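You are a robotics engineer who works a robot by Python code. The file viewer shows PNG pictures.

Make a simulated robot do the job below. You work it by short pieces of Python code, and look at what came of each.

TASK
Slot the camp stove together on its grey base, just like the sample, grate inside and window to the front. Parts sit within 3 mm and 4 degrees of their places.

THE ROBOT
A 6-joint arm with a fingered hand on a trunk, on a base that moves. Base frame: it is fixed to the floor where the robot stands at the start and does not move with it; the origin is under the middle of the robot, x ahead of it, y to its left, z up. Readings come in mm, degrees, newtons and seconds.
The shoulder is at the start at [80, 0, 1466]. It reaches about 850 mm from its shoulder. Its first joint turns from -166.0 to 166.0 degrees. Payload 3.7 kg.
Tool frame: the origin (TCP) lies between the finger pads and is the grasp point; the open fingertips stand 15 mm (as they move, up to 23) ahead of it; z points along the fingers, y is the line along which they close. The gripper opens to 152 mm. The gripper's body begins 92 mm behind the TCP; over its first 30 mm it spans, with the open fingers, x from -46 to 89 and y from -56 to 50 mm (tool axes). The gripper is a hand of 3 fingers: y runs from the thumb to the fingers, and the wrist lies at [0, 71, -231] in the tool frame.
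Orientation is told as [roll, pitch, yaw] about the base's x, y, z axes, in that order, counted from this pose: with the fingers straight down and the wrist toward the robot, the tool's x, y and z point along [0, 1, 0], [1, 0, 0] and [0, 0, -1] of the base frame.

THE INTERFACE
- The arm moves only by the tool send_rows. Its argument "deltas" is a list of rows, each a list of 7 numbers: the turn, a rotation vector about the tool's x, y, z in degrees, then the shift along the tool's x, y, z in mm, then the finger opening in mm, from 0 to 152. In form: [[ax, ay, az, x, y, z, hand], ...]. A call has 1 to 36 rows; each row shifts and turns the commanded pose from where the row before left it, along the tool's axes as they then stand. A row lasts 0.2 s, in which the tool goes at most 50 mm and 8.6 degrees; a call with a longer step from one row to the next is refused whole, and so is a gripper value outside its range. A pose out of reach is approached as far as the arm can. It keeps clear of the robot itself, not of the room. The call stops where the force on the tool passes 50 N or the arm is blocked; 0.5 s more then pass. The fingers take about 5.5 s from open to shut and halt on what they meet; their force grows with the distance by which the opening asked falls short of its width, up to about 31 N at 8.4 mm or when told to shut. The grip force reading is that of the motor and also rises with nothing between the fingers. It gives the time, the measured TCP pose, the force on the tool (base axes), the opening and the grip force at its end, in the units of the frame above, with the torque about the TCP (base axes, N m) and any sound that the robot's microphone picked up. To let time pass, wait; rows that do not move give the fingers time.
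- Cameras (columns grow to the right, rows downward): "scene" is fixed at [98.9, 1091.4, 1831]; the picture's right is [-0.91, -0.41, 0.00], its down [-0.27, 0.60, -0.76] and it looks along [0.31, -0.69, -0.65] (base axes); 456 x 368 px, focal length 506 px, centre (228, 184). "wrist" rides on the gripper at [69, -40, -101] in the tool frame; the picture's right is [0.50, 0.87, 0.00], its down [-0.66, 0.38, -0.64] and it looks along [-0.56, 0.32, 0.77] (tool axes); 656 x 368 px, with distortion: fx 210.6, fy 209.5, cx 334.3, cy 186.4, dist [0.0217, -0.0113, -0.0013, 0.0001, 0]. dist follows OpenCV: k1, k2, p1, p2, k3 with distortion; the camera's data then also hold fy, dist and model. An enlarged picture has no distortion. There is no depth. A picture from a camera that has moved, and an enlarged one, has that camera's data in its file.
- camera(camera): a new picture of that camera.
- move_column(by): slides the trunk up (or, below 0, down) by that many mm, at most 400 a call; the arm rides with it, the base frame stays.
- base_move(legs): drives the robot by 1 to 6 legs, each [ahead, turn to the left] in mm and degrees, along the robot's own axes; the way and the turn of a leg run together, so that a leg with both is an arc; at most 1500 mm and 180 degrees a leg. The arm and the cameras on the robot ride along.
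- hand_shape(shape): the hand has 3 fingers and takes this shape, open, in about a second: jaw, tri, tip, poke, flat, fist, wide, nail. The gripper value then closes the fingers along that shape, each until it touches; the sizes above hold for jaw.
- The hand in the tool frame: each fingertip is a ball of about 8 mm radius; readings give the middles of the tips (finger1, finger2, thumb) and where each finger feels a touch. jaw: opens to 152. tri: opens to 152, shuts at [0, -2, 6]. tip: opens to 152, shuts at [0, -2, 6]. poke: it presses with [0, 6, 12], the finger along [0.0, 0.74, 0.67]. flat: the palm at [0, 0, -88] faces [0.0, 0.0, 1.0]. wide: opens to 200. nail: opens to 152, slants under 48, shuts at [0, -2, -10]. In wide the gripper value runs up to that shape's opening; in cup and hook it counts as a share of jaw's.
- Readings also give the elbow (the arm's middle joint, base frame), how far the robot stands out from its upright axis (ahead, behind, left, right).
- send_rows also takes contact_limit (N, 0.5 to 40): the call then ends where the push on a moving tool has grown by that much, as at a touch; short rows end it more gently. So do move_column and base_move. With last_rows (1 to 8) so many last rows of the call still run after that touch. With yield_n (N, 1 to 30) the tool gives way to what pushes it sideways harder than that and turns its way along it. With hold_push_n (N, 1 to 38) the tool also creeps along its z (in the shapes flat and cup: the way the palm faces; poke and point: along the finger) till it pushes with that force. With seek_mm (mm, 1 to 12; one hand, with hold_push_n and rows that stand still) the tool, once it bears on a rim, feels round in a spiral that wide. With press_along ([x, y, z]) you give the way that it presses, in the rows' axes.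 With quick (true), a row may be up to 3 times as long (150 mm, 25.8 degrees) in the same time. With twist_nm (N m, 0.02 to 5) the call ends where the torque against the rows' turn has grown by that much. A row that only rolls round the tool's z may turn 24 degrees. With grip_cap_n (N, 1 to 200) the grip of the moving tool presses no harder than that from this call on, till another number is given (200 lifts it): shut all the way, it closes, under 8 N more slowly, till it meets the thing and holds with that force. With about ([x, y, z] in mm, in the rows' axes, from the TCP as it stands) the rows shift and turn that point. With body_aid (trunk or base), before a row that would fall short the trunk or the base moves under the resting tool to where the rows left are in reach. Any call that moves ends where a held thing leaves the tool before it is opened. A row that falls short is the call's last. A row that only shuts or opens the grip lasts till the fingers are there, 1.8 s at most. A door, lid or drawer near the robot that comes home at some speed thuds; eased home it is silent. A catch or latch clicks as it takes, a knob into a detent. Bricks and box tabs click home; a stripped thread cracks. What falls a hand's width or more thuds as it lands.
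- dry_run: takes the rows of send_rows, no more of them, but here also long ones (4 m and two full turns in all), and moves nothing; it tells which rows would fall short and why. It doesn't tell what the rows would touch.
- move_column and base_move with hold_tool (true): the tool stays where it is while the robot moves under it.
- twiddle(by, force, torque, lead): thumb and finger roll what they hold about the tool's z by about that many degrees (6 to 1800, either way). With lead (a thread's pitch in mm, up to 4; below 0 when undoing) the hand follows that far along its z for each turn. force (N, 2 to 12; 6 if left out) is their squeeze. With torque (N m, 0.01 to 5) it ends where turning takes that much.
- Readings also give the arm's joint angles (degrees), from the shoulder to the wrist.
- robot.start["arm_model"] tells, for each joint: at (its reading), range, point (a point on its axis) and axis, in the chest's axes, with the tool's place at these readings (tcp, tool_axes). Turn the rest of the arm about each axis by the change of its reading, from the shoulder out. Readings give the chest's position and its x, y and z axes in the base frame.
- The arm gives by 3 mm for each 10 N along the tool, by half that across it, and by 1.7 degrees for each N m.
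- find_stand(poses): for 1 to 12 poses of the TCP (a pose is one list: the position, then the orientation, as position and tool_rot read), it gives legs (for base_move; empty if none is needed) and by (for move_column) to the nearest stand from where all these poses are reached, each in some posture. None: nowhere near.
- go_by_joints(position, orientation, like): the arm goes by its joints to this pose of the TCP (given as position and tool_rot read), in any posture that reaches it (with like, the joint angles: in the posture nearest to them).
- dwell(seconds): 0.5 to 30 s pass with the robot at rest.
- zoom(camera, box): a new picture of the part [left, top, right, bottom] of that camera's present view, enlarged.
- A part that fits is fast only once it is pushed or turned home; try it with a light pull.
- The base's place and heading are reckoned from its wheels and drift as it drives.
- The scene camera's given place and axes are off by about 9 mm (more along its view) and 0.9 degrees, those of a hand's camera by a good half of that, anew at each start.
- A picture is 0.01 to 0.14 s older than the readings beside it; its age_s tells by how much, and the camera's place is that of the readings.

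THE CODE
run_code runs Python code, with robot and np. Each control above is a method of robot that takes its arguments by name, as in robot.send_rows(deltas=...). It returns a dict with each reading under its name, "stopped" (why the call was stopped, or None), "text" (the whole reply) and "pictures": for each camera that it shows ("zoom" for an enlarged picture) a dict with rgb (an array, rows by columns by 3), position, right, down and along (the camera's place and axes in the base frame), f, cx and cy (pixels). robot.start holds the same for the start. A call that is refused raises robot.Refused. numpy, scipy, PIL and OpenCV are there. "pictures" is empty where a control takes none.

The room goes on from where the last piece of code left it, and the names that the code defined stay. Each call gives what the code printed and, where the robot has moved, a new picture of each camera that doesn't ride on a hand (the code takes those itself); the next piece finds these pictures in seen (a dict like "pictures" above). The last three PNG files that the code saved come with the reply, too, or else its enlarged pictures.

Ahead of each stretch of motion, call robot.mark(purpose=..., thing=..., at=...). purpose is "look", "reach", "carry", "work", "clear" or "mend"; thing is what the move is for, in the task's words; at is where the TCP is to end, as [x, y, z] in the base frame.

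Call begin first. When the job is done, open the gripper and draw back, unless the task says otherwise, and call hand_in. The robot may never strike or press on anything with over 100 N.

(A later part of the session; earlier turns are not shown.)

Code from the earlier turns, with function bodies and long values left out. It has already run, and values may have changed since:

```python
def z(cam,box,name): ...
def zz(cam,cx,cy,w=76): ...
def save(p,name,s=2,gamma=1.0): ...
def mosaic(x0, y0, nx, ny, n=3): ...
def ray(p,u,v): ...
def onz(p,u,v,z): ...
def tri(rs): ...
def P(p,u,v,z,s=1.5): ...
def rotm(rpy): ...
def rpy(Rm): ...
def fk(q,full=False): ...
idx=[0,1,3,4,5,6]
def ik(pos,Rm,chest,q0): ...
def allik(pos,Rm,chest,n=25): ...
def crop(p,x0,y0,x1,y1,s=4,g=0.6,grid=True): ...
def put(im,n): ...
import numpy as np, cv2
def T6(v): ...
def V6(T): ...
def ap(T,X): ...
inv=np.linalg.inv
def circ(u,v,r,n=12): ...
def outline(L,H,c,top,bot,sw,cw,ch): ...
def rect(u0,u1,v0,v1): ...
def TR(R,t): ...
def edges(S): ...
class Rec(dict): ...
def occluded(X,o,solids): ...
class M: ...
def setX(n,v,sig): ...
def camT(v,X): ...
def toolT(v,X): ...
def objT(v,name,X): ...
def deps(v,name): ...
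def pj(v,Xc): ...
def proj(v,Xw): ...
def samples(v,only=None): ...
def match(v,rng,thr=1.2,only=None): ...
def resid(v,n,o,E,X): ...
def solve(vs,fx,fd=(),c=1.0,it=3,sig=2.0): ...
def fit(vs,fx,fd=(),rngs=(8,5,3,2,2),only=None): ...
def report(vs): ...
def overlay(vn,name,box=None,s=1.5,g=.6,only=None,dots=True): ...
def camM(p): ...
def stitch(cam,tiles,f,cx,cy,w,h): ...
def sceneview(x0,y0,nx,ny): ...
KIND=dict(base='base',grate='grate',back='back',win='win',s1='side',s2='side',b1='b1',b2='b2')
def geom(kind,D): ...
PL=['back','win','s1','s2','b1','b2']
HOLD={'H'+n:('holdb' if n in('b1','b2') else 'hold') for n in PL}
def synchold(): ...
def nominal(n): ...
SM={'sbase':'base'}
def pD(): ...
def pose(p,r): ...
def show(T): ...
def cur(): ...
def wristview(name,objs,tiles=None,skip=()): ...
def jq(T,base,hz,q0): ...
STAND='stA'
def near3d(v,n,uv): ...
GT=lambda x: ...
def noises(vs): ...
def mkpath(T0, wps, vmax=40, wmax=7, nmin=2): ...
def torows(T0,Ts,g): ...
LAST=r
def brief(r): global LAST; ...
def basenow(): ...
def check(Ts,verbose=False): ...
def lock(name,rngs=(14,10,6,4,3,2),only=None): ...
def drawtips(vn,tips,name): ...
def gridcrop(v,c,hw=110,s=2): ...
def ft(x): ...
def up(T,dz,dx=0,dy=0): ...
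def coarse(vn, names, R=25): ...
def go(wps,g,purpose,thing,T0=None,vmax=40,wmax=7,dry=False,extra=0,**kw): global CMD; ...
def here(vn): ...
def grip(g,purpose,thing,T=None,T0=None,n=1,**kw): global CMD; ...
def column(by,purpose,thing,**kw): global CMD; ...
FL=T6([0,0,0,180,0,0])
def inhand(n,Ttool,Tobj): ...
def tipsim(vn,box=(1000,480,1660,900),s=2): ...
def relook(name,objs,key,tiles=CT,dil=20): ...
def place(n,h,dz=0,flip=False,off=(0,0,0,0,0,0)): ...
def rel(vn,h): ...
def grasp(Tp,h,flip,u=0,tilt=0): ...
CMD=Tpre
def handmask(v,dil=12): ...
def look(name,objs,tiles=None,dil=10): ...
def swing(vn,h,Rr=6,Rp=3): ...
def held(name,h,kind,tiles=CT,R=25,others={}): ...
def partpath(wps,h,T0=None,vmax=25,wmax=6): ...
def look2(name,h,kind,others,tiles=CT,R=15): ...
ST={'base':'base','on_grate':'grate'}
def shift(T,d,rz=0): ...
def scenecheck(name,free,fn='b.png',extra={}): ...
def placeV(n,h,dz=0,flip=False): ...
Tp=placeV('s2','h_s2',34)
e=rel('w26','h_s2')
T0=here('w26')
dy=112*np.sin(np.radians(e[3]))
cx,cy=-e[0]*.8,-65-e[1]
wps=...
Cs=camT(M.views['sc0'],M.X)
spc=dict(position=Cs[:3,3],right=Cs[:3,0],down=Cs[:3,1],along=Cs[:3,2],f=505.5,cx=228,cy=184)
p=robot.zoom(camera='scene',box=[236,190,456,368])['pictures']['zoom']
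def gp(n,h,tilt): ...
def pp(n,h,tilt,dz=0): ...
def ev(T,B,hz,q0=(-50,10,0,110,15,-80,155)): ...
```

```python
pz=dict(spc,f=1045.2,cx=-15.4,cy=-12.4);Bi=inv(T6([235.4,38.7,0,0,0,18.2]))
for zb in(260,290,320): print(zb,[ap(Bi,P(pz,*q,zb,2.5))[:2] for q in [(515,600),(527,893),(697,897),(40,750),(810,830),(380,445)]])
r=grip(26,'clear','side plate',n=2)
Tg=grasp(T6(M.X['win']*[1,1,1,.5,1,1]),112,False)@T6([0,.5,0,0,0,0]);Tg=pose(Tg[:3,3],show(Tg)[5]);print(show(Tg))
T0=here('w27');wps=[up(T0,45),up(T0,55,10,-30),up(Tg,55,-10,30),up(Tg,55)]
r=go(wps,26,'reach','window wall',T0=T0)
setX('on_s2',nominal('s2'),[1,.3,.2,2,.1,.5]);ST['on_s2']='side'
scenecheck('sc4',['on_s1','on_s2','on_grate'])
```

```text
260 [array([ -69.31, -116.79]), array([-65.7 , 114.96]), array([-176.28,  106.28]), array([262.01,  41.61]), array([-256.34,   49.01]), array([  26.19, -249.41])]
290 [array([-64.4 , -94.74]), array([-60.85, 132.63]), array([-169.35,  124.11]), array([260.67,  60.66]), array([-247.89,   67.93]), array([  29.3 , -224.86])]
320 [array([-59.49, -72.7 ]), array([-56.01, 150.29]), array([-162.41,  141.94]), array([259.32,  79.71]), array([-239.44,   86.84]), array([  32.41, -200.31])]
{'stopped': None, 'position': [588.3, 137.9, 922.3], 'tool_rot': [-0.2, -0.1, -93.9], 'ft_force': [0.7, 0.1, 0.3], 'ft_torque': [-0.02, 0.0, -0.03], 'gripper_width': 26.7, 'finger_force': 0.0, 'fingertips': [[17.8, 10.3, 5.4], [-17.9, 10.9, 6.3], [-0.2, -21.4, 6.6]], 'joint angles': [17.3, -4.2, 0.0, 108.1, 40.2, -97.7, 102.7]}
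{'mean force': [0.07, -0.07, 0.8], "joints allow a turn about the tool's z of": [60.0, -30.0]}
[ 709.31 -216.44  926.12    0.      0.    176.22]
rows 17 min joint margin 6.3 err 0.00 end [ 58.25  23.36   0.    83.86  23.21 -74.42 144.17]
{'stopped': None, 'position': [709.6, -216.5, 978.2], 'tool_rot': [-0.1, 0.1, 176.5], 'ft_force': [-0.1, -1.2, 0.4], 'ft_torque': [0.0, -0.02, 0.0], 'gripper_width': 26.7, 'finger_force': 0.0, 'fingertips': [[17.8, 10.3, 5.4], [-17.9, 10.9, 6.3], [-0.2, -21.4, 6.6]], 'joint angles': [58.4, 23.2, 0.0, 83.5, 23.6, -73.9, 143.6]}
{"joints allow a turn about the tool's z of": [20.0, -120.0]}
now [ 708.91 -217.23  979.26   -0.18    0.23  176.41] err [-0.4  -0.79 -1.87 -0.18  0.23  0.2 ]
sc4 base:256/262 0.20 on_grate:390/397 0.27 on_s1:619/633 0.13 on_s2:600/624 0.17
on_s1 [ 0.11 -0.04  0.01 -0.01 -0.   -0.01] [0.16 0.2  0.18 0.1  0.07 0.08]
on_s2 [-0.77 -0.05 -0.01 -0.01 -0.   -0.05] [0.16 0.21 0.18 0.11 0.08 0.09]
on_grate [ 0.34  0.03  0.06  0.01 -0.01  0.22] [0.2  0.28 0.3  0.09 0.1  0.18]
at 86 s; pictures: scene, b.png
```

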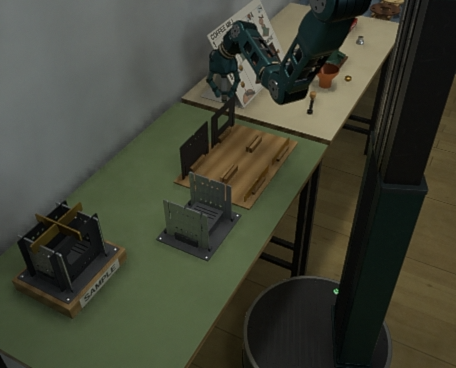

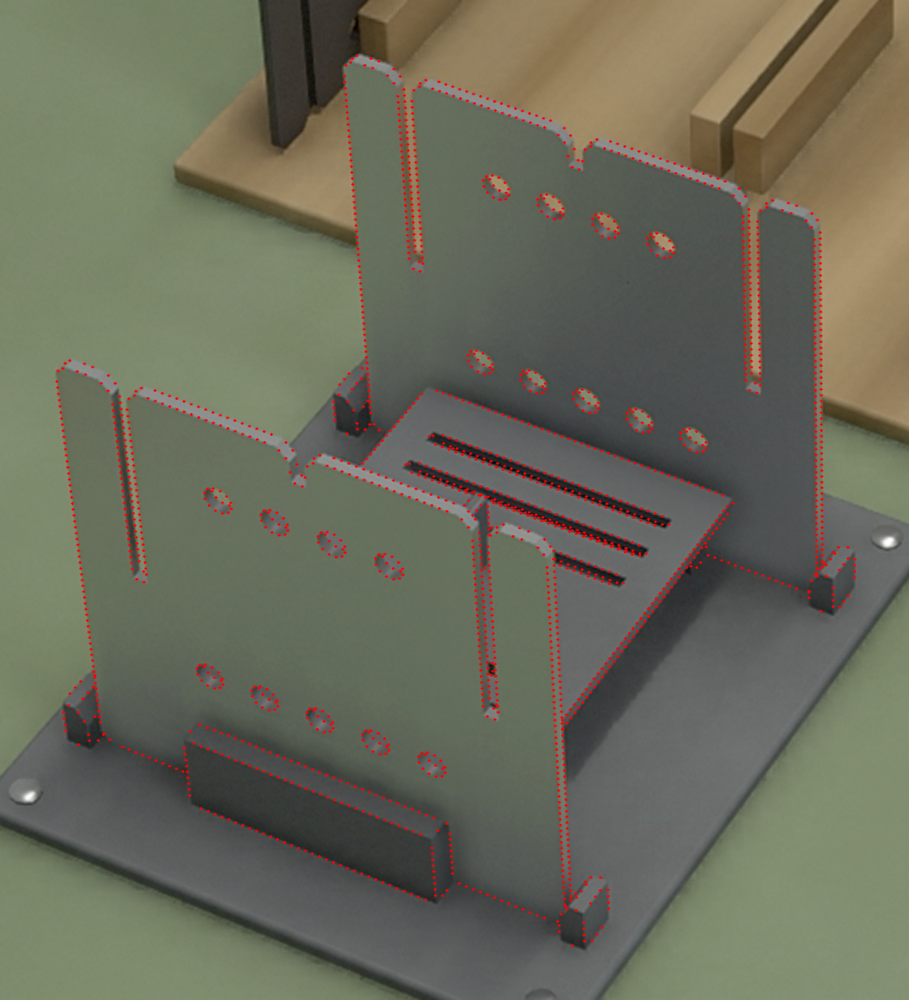

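```python
robot.mark(purpose='reach',thing='window wall',at=[float(x) for x in CMD[:3,3]])
r=robot.base_move(legs=[[0,-110.5],[-120,0]],hold_tool=True);brief(r);print(r['text'])
```

```text
{'stopped': None, 'position': [704.1, -225.9, 979.4], 'tool_rot': [-0.2, 0.0, 174.9], 'ft_force': [-0.5, 0.8, 0.2], 'ft_torque': [0.03, -0.01, 0.01], 'gripper_width': 26.7, 'finger_force': 0.2, 'fingertips': [[17.8, 10.3, 5.4], [-17.9, 10.9, 6.3], [-0.2, -21.4, 6.6]], 'joint angles': [-56.7, 36.6, 0.0, 60.0, 22.5, -63.1, 143.9]}
t: 104.4
position: [704.1, -225.9, 979.4]
tool_rot: [-0.2, 0.0, 174.9]
ft_force: [-0.5, 0.8, 0.2]
ft_torque: [0.03, -0.01, 0.01]
gripper_width: 26.7
finger_force: 0.2
shape: jaw
fingertips: [[17.8, 10.3, 5.4], [-17.9, 10.9, 6.3], [-0.2, -21.4, 6.6]]
joint angles: [-56.7, 36.6, 0.0, 60.0, 22.5, -63.1, 143.9]
elbow: [420.8, -62.4, 1215.2]
trunk travel left (down, up): [-827.0, 13.0]
robot x, y, heading: [242.6, 155.5, -94.0]
stands out: [450.0, 268.0, 553.0, 304.0]
chest position: [243.5, 157.8, 1466.7]
chest axes: [[-0.0648, -0.9979, -0.0003], [0.9979, -0.0648, -0.0002], [0.0001, -0.0003, 1.0]]
at 104 s; pictures: scene
```

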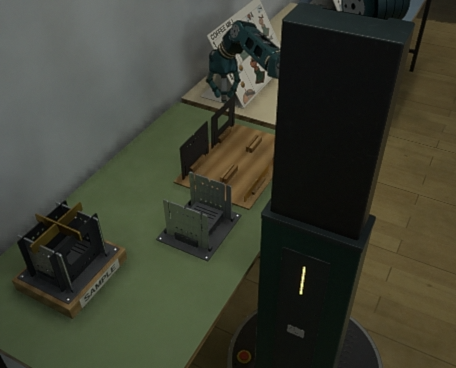

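```python
def room(excl=()):
    o={**ST,**{n:KIND[n] for n in PL if 'on_'+n not in ST and n not in excl},**HOLD,**SM};return o
def newstand(name):
    global STAND
    x=M.X[STAND].copy();STAND=name;setX(name,x,[30,30,.01,.001,.001,2.])
newstand('stB')
look('w28',room(),None);overlay('w28','a.png',None,.55)
```

```text
at 104 s; pictures: a.png
```

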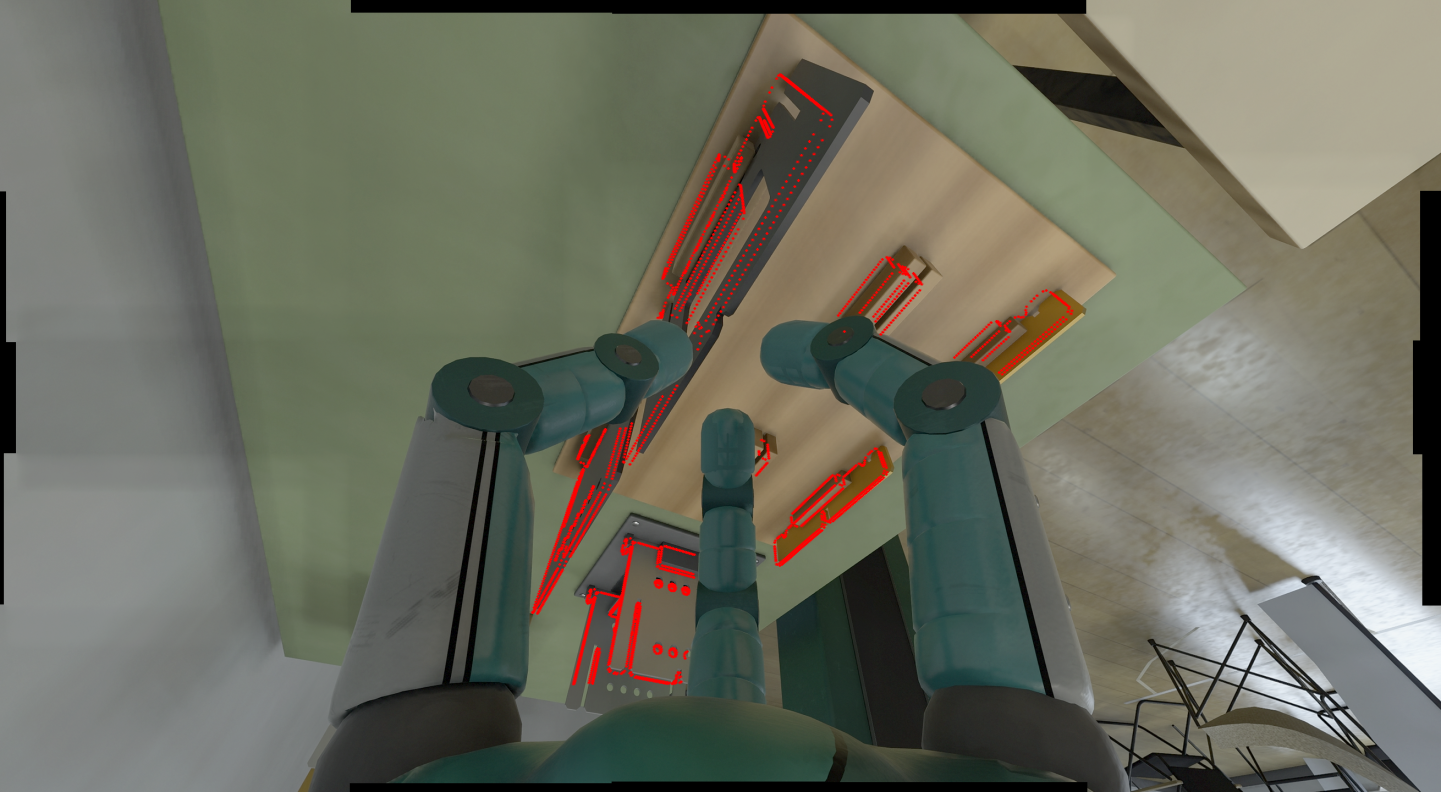

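```python
def planar(Tw,Tr):
    a=show(Tw)[5]-show(Tr)[5];t=Tw[:3,3]-T6([0,0,0,0,0,a])[:3,:3]@Tr[:3,3];return np.array([t[0],t[1],0,0,0,a])
w=M.views['w28'];x=planar(CMD,w['tool']);setX('stB',x,M.Xsig['stB'])
coarse('w28',['win'],20);coarse('w28',['b1','b2'],12);coarse('w28',['on_s2'],12);solve(['w28'],['stB','n_w28'],c=20)
fit(['w28'],['stB','n_w28'],rngs=(5,3,2,2));report(['w28']);print(M.X['stB'],M.X['n_w28'],show(here('w28'))-show(CMD))
fit(['sc0','w28'],['b2'],rngs=(4,3,2,2),only=['b2']);fit(['sc0','w28','w14'],['b2'],rngs=(4,3,2,2),only=['b2']);print(M.X['b2'],M.sd['b2']);report(['w28','w14']);synchold()
overlay('w28','a.png','auto')
B,hz=basenow();print('base true',V6(T6(M.X['stB'])@T6([B[0],B[1],0,0,0,B[2]])))
```

```text
coarse w28 ['win'] (np.float64(3.3696835533750424), -1, -1)
coarse w28 ['b1', 'b2'] (np.float64(3.7626146916925554), 1, 1)
coarse w28 ['on_s2'] (np.float64(3.365918940779383), 2, -1)
w28 base:135/140 0.17 on_grate:75/84 0.34 on_s1:193/193 0.29 on_s2:371/378 0.34 back:357/400 0.17 win:507/554 0.14 b1:241/241 0.11 b2:14/96 0.60 sm_s2:23/24 0.26 sm_b2:8/8 0.39
[ 0.61 -4.69 -0.    0.    0.    1.18] [-0.   -0.    0.09  0.01 -0.04  0.  ] [-0.31 -0.11 -2.05 -0.25 -0.02 -0.15]
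[ 495.68 -202.22  808.09   -0.02    0.    -93.76] [0.15 0.08 0.11 0.31 0.05 0.07]
w28 base:135/140 0.17 on_grate:75/84 0.34 on_s1:193/193 0.29 on_s2:371/378 0.34 back:357/400 0.17 win:507/554 0.14 b1:241/241 0.11 b2:94/94 0.11 sm_s2:23/24 0.26 sm_b2:8/8 0.39
w14 base:173/173 0.18 on_grate:774/777 0.20 back:319/328 0.11 s1:428/449 0.10 b1:137/143 0.10 b2:86/87 0.13 sbase:153/153 0.26 sm_back:198/233 0.20 sm_win:186/186 0.09 sm_s1:13/15 0.77 sm_s2:397/411 0.17 sm_b1:191/191 0.09 sm_b2:151/152 0.50 sm_grate:40/40 0.25
base true [240.81 158.09  -0.    -0.     0.   -92.54]
at 104 s; pictures: a.png
```

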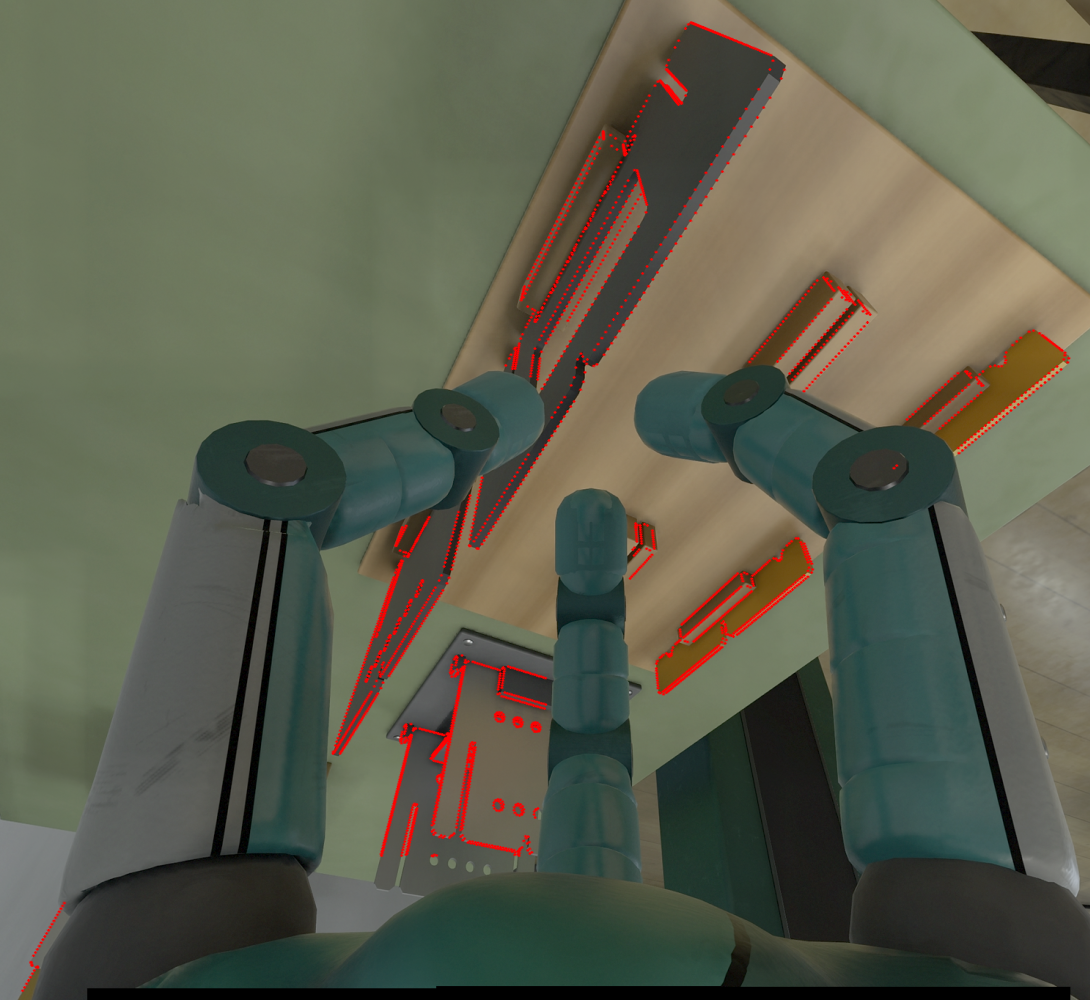

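```python
r=go([Tg],26,'reach','window wall',T0=here('w28'),vmax=20)
relook('w29',{'win':'win','Hwin':'hold'},['win']);overlay('w29','a.png','auto')
```

```text
rows 5 min joint margin 28.6 err 0.00 end [-56.69  38.29   0.    45.38  25.95 -51.24 137.44]
{'stopped': None, 'position': [704.2, -226.3, 924.6], 'tool_rot': [-0.1, 0.0, 174.9], 'ft_force': [0.5, 0.3, 0.3], 'ft_torque': [0.01, 0.0, -0.01], 'gripper_width': 26.7, 'finger_force': 0.0, 'fingertips': [[17.8, 10.3, 5.4], [-17.9, 10.9, 6.3], [-0.2, -21.4, 6.6]], 'joint angles': [-56.8, 38.3, 0.0, 45.1, 26.0, -51.0, 137.6]}
{"joints allow a turn about the tool's z of": [20.0, -30.0]}
now [ 710.01 -214.91  924.76   -0.21   -0.    176.  ] err [ 0.7   1.53 -1.36 -0.21 -0.   -0.22]
coarse w29 ['win'] (np.float64(3.0655659961613435), -2, -7)
w29 offset [-0.35  0.62 -1.39  0.   -0.06 -0.01] [0.05 0.07 0.19 0.05 0.04 0.04]
true-cmd [-0.24  1.14 -0.05 -0.22  0.   -0.17]
at 106 s; pictures: scene, a.png
```

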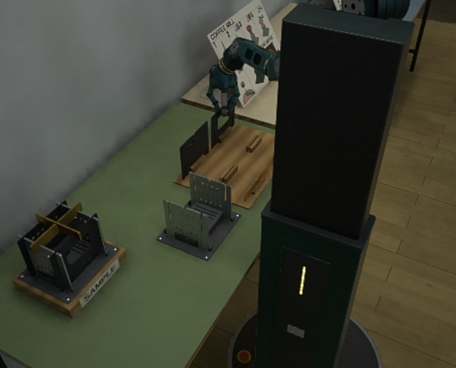

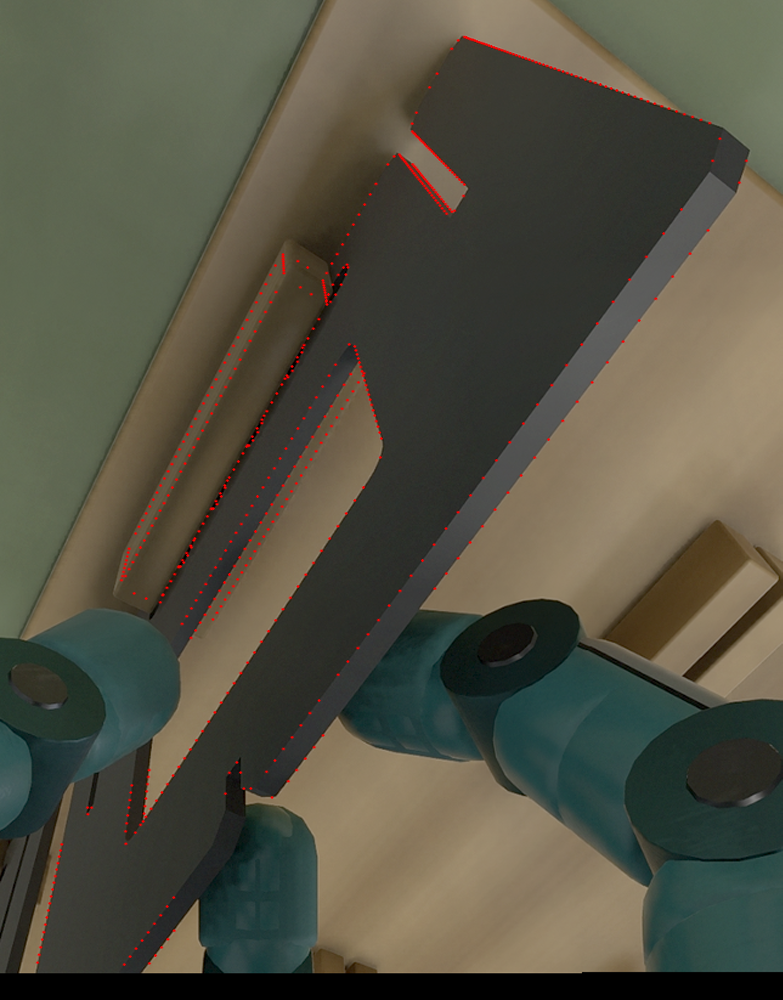

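```python
T0=here('w29');LASTG=26
r=grip(0,'reach','window wall',up(T0,0,0,-.8),T0,n=3,grip_cap_n=12)
inhand('h_win',CMD,T6(M.X['win']*[1,1,1,.3,1,1]));print(M.X['h_win'])
held('w30','h_win','win',others={'Hwin':'hold'})
assert abs(M.X['h_win'][2]+118)<2 and LAST['finger_force']>9
r=go([up(CMD,42)],0,'carry','window wall',vmax=10,extra=2)
held('w31','h_win','win');overlay('w31','a.png','auto')
```

```text
{'stopped': None, 'position': [704.9, -227.9, 924.9], 'tool_rot': [-0.1, 0.0, 174.9], 'ft_force': [0.6, 0.4, -0.4], 'ft_torque': [-0.02, -0.01, 0.01], 'gripper_width': 1.7, 'finger_force': 12.4, 'fingertips': [[5.4, 2.8, 5.7], [-6.2, 4.8, 5.2], [0.6, -10.3, 6.1]], 'joint angles': [-56.8, 38.6, 0.0, 44.4, 26.1, -50.6, 137.4]}
{'mean force': [0.01, 0.07, -0.12], 'touch': [[2.8, 0.2, 6.2], None, [-0.1, -5.9, 5.9]], "joints allow a turn about the tool's z of": [20.0, -30.0]}
[   0.75    6.14 -117.88    0.4    -0.21    0.17]
h_win inl 0.92 [   0.27    5.41 -117.46    0.44   -0.17    0.23] [0.05 0.07 0.25 0.05 0.04 0.04] world [ 715.73 -217.43  807.9     0.48   -0.05  -93.75]
w30 h_win:366/380 0.11
rows 9 min joint margin 29.0 err 0.00 end [-56.63  36.61   0.    57.79  23.05 -61.08 142.96]
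{'stopped': None, 'position': [705.2, -226.8, 967.5], 'tool_rot': [-0.1, 0.0, 174.9], 'ft_force': [0.5, 0.5, -1.8], 'ft_torque': [0.02, 0.04, -0.02], 'gripper_width': 1.4, 'finger_force': 12.1, 'fingertips': [[5.4, 2.8, 5.7], [-6.2, 4.8, 5.2], [0.6, -10.3, 6.1]], 'joint angles': [-56.7, 36.9, 0.0, 57.1, 23.0, -60.6, 142.8]}
{'mean force': [-0.19, 0.2, -1.75], 'touch': [[3.1, 0.1, 6.5], None, [0.3, -6.1, 5.6]], "joints allow a turn about the tool's z of": [20.0, -40.0]}
now [ 710.02 -216.82  967.56   -0.16    0.04  176.  ] err [ 0.94 -0.73 -0.51  0.06  0.04 -0.04]
h_win inl 0.98 [  -1.64    2.46 -117.63   -1.07    0.8     0.86] [0.06 0.05 0.24 0.04 0.05 0.04] world [ 712.81 -215.15  849.9    -1.05    0.92  -93.09]
w31 h_win:463/467 0.11
at 110 s; pictures: scene, a.png
```

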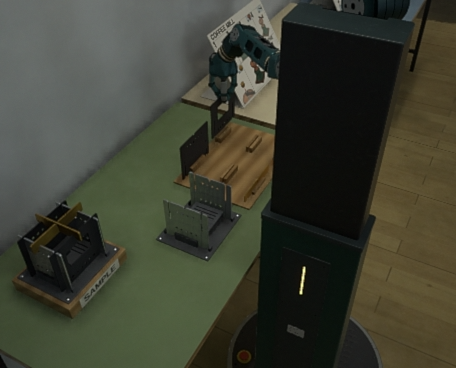

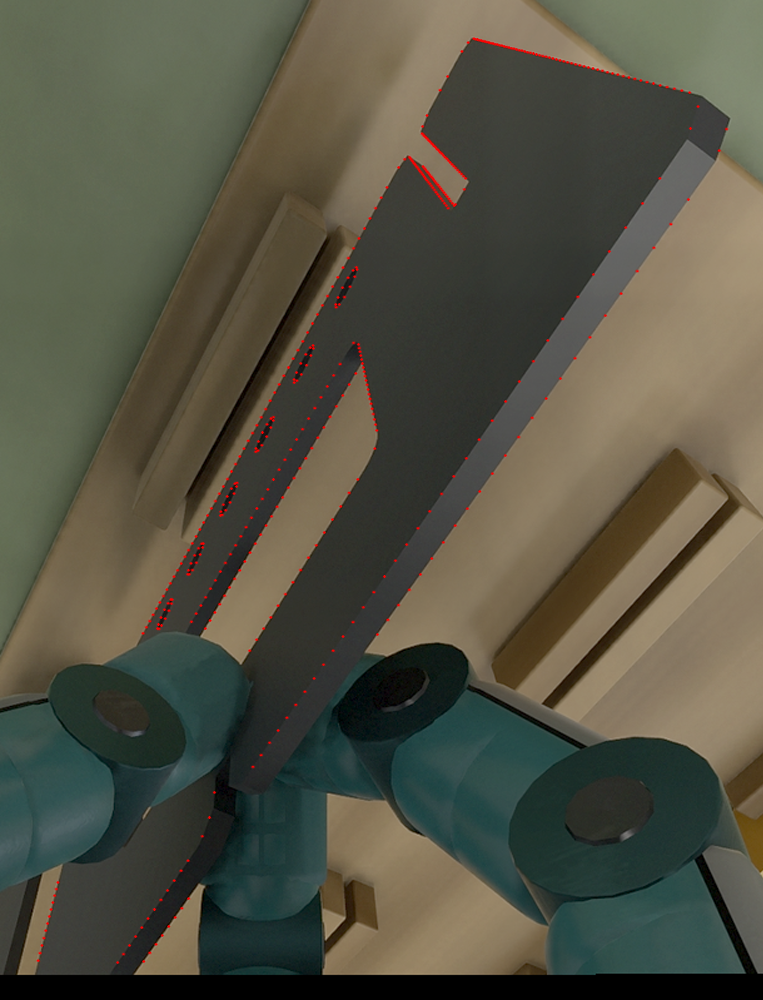

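```python
Tp=placeV('win','h_win',152);print(show(Tp))
hd=np.radians(-92.54);D_=268;Tm=up(Tp,0,D_*np.cos(hd),D_*np.sin(hd));print(show(Tm))
wps=[pose([630,-200,1015],show(Tm)[5]),Tm]
partpath(wps,'h_win')
r=go(wps,0,'carry','window wall',vmax=25,wmax=6,dry=True)
```

```text
[ 540.5   208.97 1076.13    0.     -0.    175.34]
[ 528.63  -58.77 1076.13    0.     -0.    175.34]
[ 704.85 -212.61  854.5    -1.07    1.    -93.15]
[ 691.44 -208.27  862.47   -1.07    0.96  -93.26]
[ 672.08 -199.26  874.     -1.07    0.92  -93.39]
[ 653.66 -187.91  884.99   -1.07    0.89  -93.5 ]
[ 636.12 -174.8   895.47   -1.07    0.86  -93.58]
[ 619.38 -160.34  905.5    -1.07    0.84  -93.65]
[ 603.35 -144.82  915.11   -1.07    0.83  -93.7 ]
[ 587.94 -128.47  924.36   -1.07    0.81  -93.74]
[ 573.08 -111.44  933.29   -1.07    0.81  -93.77]
[558.71 -93.85 941.93  -1.07   0.8  -93.79]
[544.77 -75.79 950.33  -1.07   0.8  -93.8 ]
[535.69 -63.53 955.8   -1.07   0.8  -93.8 ]
[531.22 -57.33 958.5   -1.07   0.8  -93.8 ]
[ 697.17 -224.18  972.12   -0.2     0.    174.81] [-56.32  34.98   0.    61.71  22.71 -63.27 143.7 ] 0.0
[ 683.86 -219.5   980.09   -0.17    0.    174.7 ] [-55.82  32.13   0.    68.64  22.19 -67.18 145.01] 0.0
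[ 664.69 -210.    991.62   -0.13    0.    174.57] [-55.32  28.3    0.    77.94  21.62 -72.37 146.81] 0.0
[ 646.51 -198.2  1002.62   -0.09    0.    174.46] [-55.07  24.85   0.    86.26  21.19 -76.94 148.52] 0.0
[ 629.24 -184.67 1013.1    -0.07    0.    174.37] [-55.07  21.69   0.    93.86  20.82 -81.05 150.2 ] 0.0
[ 612.81 -169.83 1023.13   -0.05    0.    174.31] [-55.29  18.76   0.   100.88  20.46 -84.78 151.88] 0.0
[ 597.1  -153.95 1032.74   -0.03    0.    174.26] [-55.72  16.02   0.   107.44  20.09 -88.22 153.58] 0.0
[ 582.04 -137.26 1041.99   -0.02    0.    174.22] [-56.38  13.44   0.   113.63  19.67 -91.4  155.34] 0.0
[ 567.53 -119.91 1050.92   -0.01    0.    174.19] [-57.29  10.99   0.   119.48  19.18 -94.38 157.15] 0.0
[ 553.53 -102.01 1059.56   -0.      0.    174.17] [-58.46   8.67   0.   125.06  18.57 -97.18 159.05] 0.0
[ 539.96  -83.66 1067.96   -0.      0.    174.16] [-59.94   6.48   0.   130.39  17.8  -99.83 161.04] 0.0
[ 531.14  -71.22 1073.43   -0.      0.    174.16] [ -61.12    5.09    0.    133.81   17.18 -101.53  162.43] 0.0
[ 526.79  -64.93 1076.13    0.      0.    174.16] [ -61.78    4.42    0.    135.48   16.83 -102.36  163.15] 0.0
rows 13 min joint margin 8.8 err 0.00 end [ -61.78    4.42    0.    135.48   16.83 -102.36  163.15]
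every row is in reach
fingertips at the last pose, as now bent (base frame): [[523.0, -71.0, 1069.0], [523.0, -60.0, 1070.0], [538.0, -67.0, 1069.0]]
at 110 s; pictures: scene
```

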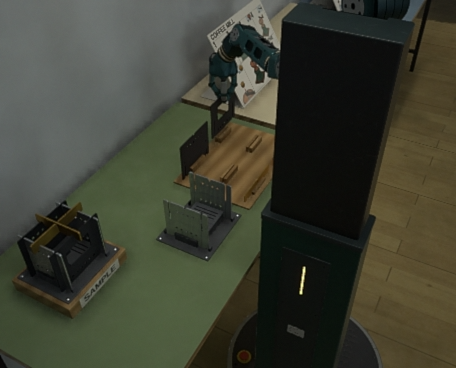

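```python
r=go(wps,0,'carry','window wall',vmax=25,wmax=6)
held('w32','h_win','win')
assert r['stopped'] is None and abs(M.X['h_win'][2]+117.7)<1
robot.mark(purpose='carry',thing='window wall',at=[float(x) for x in (inv(T6(M.X[STAND]))@Tp)[:3,3]])
r=robot.base_move(legs=[[-D_,0]],contact_limit=8);brief(r);print(r['t'],r['robot x, y, heading'])
newstand('stC');CMD=Tp
held('w33','h_win','win',None,others=room(['win']));overlay('w33','a.png',None,.55)
```

```text
rows 13 min joint margin 8.8 err 0.00 end [ -61.78    4.42    0.    135.48   16.83 -102.36  163.15]
{'stopped': None, 'position': [526.4, -67.0, 1073.5], 'tool_rot': [0.3, -0.1, 174.3], 'ft_force': [-1.5, -0.1, -1.7], 'ft_torque': [0.01, -0.01, -0.01], 'gripper_width': 1.4, 'finger_force': 12.1, 'fingertips': [[5.4, 2.8, 5.7], [-6.2, 4.8, 5.2], [0.6, -10.3, 6.1]], 'joint angles': [-61.9, 4.4, 0.0, 135.1, 16.6, -102.0, 162.6]}
{'touch': [[2.0, -0.5, 6.4], None, [0.1, -6.5, 5.8]], "joints allow a turn about the tool's z of": [10.0, -30.0]}
now [ 527.23  -60.47 1076.52    0.31   -0.12  175.58] err [-1.39 -1.71  0.39  0.31 -0.12  0.24]
h_win inl 0.93 [  -1.76    1.83 -117.64   -1.4     0.86    0.95] [0.06 0.05 0.25 0.04 0.05 0.04] world [529.44 -59.65 957.36  -1.52   0.56 -93.52]
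w32 h_win:446/472 0.10
{'stopped': None, 'position': [543.9, 195.8, 1074.7], 'tool_rot': [0.3, -0.2, 174.3], 'ft_force': [-0.5, 0.7, -2.8], 'ft_torque': [0.03, 0.01, -0.01], 'gripper_width': 1.2, 'finger_force': 11.7, 'fingertips': [[5.4, 2.8, 5.7], [-6.2, 4.8, 5.2], [0.2, -10.5, 7.2]], 'joint angles': [-61.9, 4.5, 0.0, 135.0, 16.6, -102.0, 162.7]}
{'touch': [None, None, [0.1, -6.0, 6.1]]}
118.7 [260.4, 419.9, -93.8]
h_win inl 0.95 [  -2.19    1.54 -117.76   -1.56    1.09    0.94] [0.06 0.05 0.2  0.03 0.05 0.03] world [541.5  203.26 956.63  -1.8    0.83 -93.55]
w33 h_win:524/535 0.11
at 119 s; pictures: scene, a.png
```

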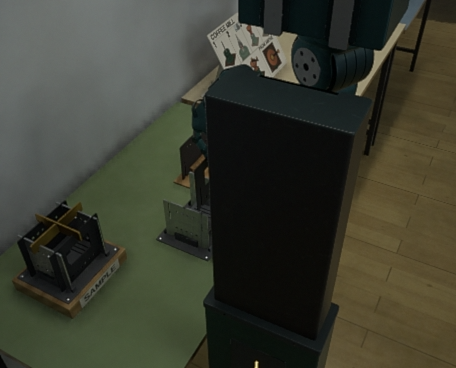

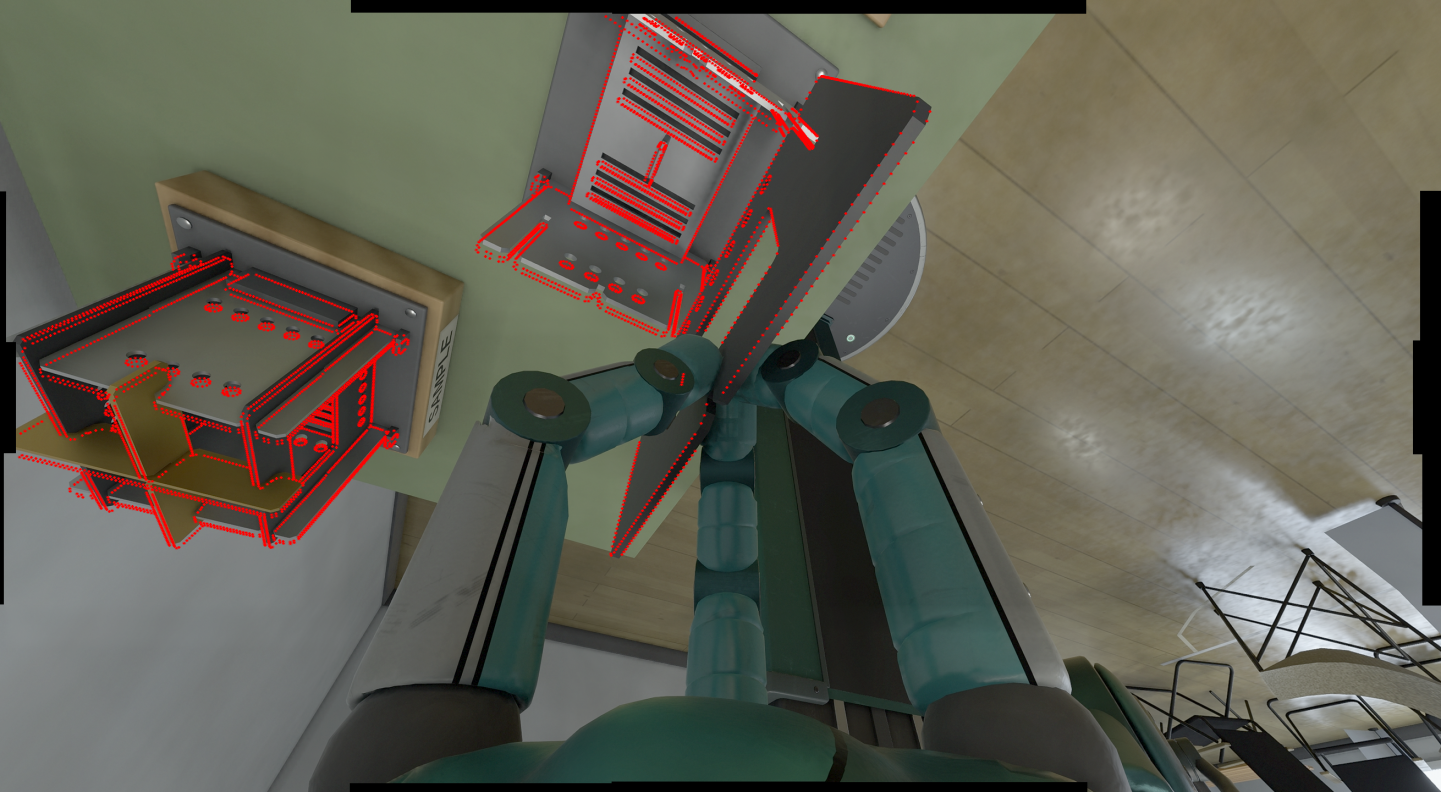

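```python
coarse('w33',['on_s1'],25);coarse('w33',['on_grate'],20);coarse('w33',list(SM),20);solve(['w33'],['stC','n_w33'],c=20)
fit(['w33'],['stC','n_w33'],rngs=(6,4,3,2,2));report(['w33']);print(M.X['stC'],M.X['n_w33'],show(here('w33'))-show(CMD));print(rel('w33','h_win'))
overlay('w33','a.png',(820,0,1750,800),1.4)
```

```text
coarse w33 ['on_s1'] (np.float64(3.088116648750934), 6, -14)
coarse w33 ['on_grate'] (np.float64(3.57662837667602), 8, -12)
coarse w33 ['sbase', 'sm_back'] (np.float64(2.962773031010984), 1, -10)
w33 h_win:524/535 0.11 base:182/197 0.35 on_grate:767/853 0.35 on_s1:477/507 0.46 on_s2:227/270 0.53 sbase:206/207 0.21 sm_back:305/308 0.21 sm_win:487/541 0.16 sm_s1:268/284 0.17 sm_s2:442/470 0.14 sm_b1:219/219 0.24 sm_b2:183/184 0.14 sm_grate:77/77 0.16
[ 1.77  0.31  0.    0.   -0.    1.24] [-0.    0.   -1.03  0.03  0.06  0.  ] [ 0.75 -1.72 -0.69  0.32 -0.2   0.23]
[-50.49  -1.74 151.16  -1.77   0.77 -89.69]
at 119 s; pictures: a.png
```

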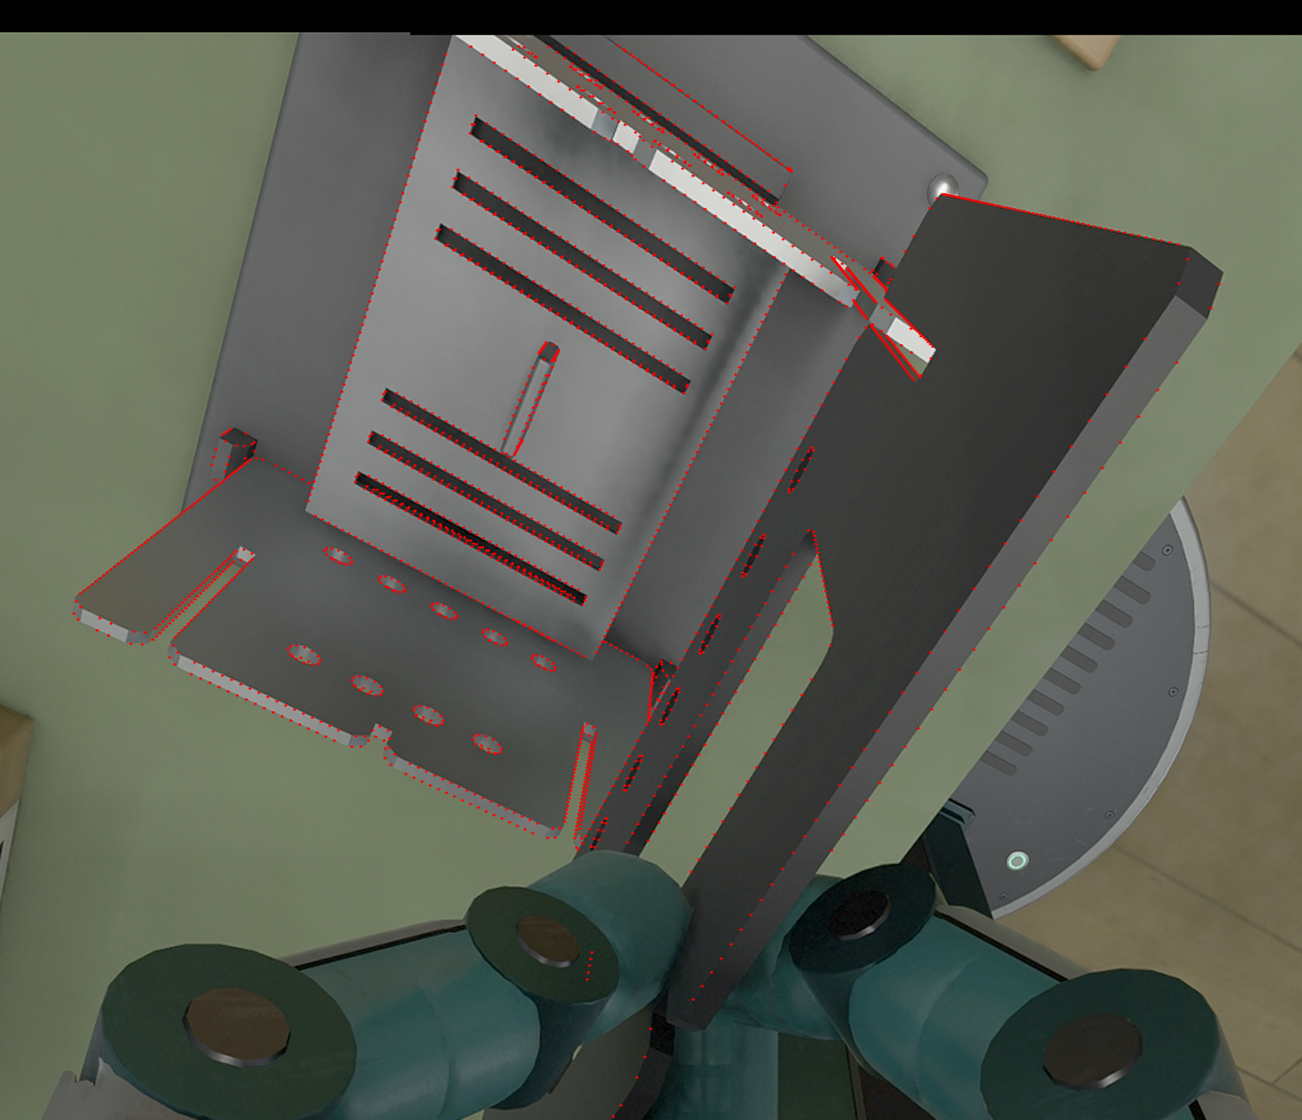

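```python
w=M.views['w33'];w['obs']={k:o for k,o in w['obs'].items() if k in ST};lock('w33',(3,2,2),only=list(ST));report(['w33'])
e=rel('w33','h_win');T0=here('w33');print(e)
r=go([shift(T0,[-50.3-e[0],-e[1]*.85,134-e[2]],-90.25-e[5])],0,'carry','window wall',T0=T0,vmax=8,extra=2)
look2('w34','h_win','win',ST);overlay('w34','a.png',(820,0,1750,800),1.4)
```

```text
w33 offset [-0.37  0.2  -1.05  0.09  0.18 -0.06] [0.1  0.24 0.14 0.06 0.03 0.04]
w33 base:181/199 0.47 on_grate:796/855 0.18 on_s1:484/507 0.22 on_s2:229/270 0.41
[-50.55  -1.62 151.18  -1.7    0.65 -89.63]
rows 7 min joint margin 9.4 err 0.00 end [-62.38   2.15   0.   133.18  15.6  -97.82 162.17]
{'stopped': None, 'position': [545.2, 196.4, 1057.5], 'tool_rot': [0.4, -0.1, 173.9], 'ft_force': [0.5, 0.1, -1.7], 'ft_torque': [0.03, 0.0, 0.05], 'gripper_width': 1.2, 'finger_force': 12.4, 'fingertips': [[5.4, 2.8, 5.7], [-6.2, 4.8, 5.2], [0.2, -10.5, 7.2]], 'joint angles': [-62.3, 2.2, 0.0, 133.0, 15.8, -97.9, 162.1]}
{'mean force': [-0.19, 0.4, -2.12], 'touch': [None, None, [0.1, -6.0, 5.4]], "joints allow a turn about the tool's z of": [10.0, -40.0]}
now [ 541.72  208.77 1057.36    0.16   -0.35  175.21] err [ 0.29 -0.23 -0.92 -0.29 -0.21  0.2 ]
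h_win inl 0.95 [  -1.78    1.51 -117.69   -1.59    0.87    0.96] [0.06 0.05 0.25 0.04 0.05 0.04] world [543.3  209.72 939.72  -1.82   0.6  -93.87]
w34 h_win:457/469 0.09
coarse w34 ['base', 'on_grate'] (np.float64(3.5605296747633264), -3, 0)
w34 offset [ 0.23  1.01 -0.73  0.01  0.13  0.06] [0.09 0.22 0.13 0.06 0.03 0.04]
w34 h_win:457/469 0.09 base:175/175 0.57 on_grate:778/853 0.17 on_s1:476/487 0.22 on_s2:216/257 0.41
rel [-50.73  -1.13 133.96  -1.8    0.48 -90.12] true-cmd [-0.29 -0.53 -0.11 -0.04 -0.07  0.11]
at 120 s; pictures: scene, a.png
```

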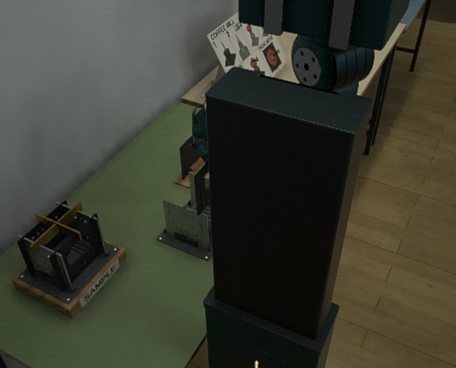

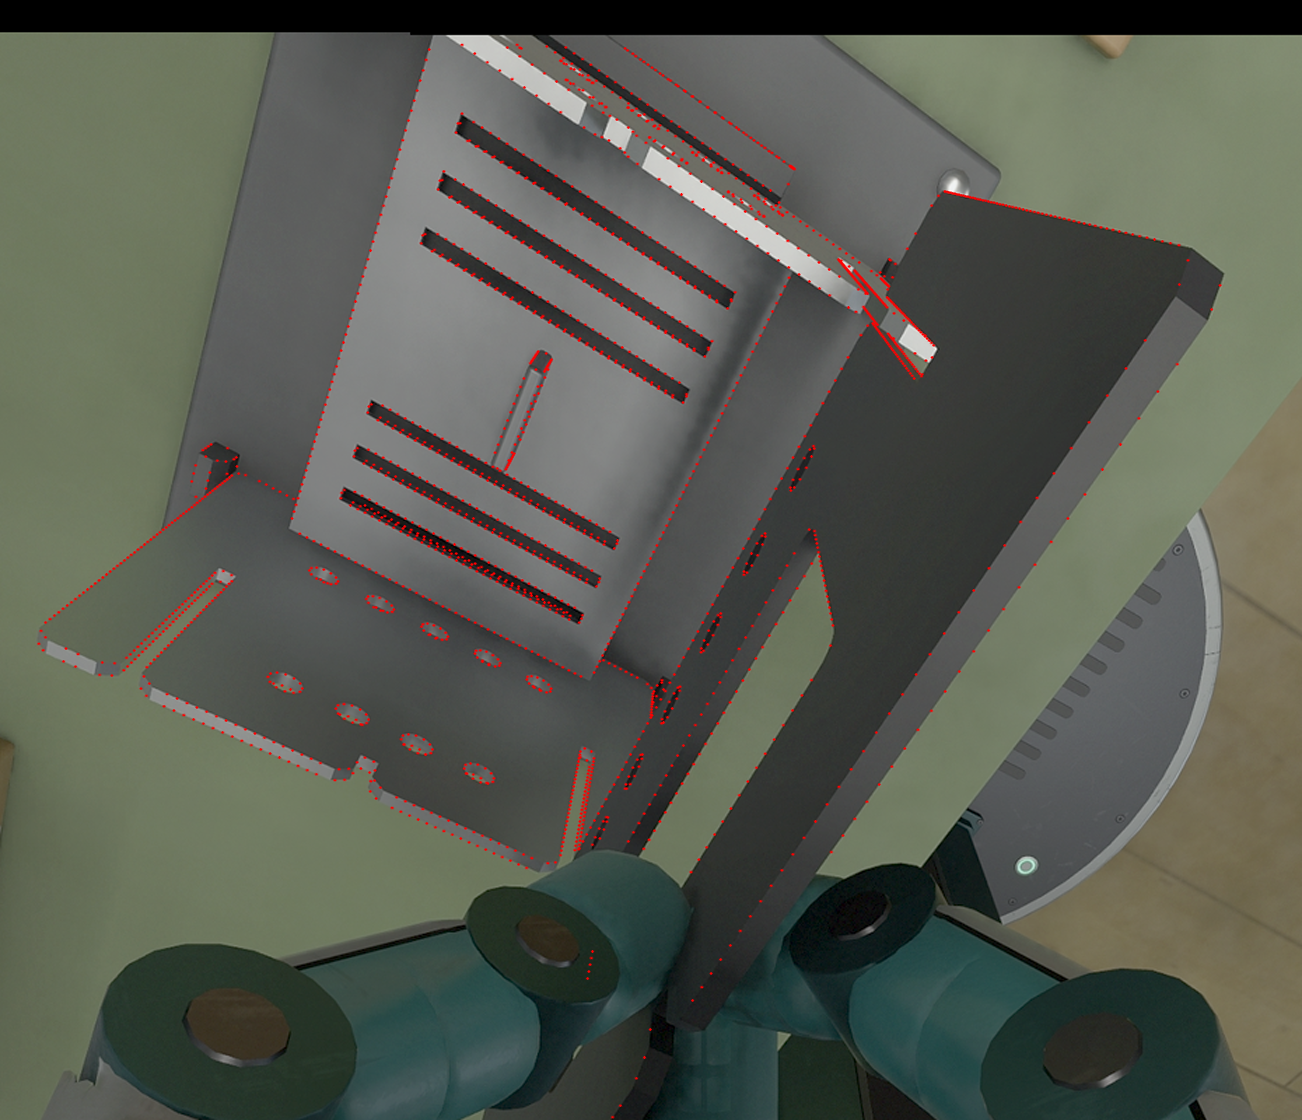

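```python
def wallpath(vn,h,xt):
    e=rel(vn,h);T0=here(vn);Tw=T6(e);at=lambda z:np.array([xt,0])-ap(Tw,np.array([0,0,z]))[:2]
    f,m,t=at(0),at(65),at(112);print(f,m,t)
    pts=[(f[0],f[1],e[2]-4),(f[0],f[1],115),(m[0],(f[1]+m[1])/2,78),(m[0],(f[1]+m[1])/2,58),(t[0],t[1],30),(t[0],t[1],-1)]
    return T0,[shift(T0,[a,b,z-e[2]]) for a,b,z in pts]
T0,wps=wallpath('w34','h_win',-50.3)
r=go(wps,0,'carry','window wall',T0=T0,vmax=5,extra=2,contact_limit=5)
Tw=T6(M.X['base'])@T6(nominal('win'))
look2('w35','h_win','win',ST);overlay('w35','a.png',(820,0,1750,1000),1.2)
```

```text
[0.43 1.13] [-1.62  1.67] [-3.1   2.07]
rows 32 min joint margin 9.9 err 0.00 end [-62.38  -7.6    0.   111.98  16.75 -68.13 153.51]
{'stopped': None, 'position': [541.4, 199.5, 923.1], 'tool_rot': [0.4, -0.1, 173.9], 'ft_force': [0.2, -0.2, -0.8], 'ft_torque': [0.01, -0.02, -0.02], 'gripper_width': 1.1, 'finger_force': 12.0, 'fingertips': [[5.4, 2.8, 5.7], [-6.2, 4.8, 5.2], [0.2, -10.5, 7.2]], 'joint angles': [-62.6, -7.3, 0.0, 111.5, 16.7, -67.9, 153.7]}
{'mean force': [-0.45, -0.05, -1.4], 'touch': [[2.4, 0.5, 6.5], None, [0.1, -5.9, 6.9]], "joints allow a turn about the tool's z of": [10.0, -80.0]}
now [537.97 213.19 923.57   0.3   -0.19 175.06] err [-0.21  2.46  0.36 -0.1   0.02 -0.06]
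h_win inl 0.90 [  -0.5     3.28 -117.67   -0.66    0.21    0.81] [0.08 0.07 0.31 0.06 0.05 0.05] world [541.31 211.86 805.65  -0.81  -0.14 -94.09]
w35 h_win:291/311 0.07
coarse w35 ['base', 'on_grate'] (np.float64(2.4317805151853698), 1, 6)
w35 offset [ 1.59 -0.51 -0.44  0.07 -0.08 -0.03] [0.02 0.08 0.1  0.05 0.02 0.03]
w35 h_win:291/311 0.07 base:88/90 0.30 on_grate:757/815 0.11 on_s1:220/236 0.65 on_s2:158/173 0.26
rel [-51.25  -0.08  -0.39  -0.74  -0.06 -90.26] true-cmd [ 0.55 -0.02  0.58 -0.13  0.14  0.01]
at 127 s; pictures: scene, a.png
```

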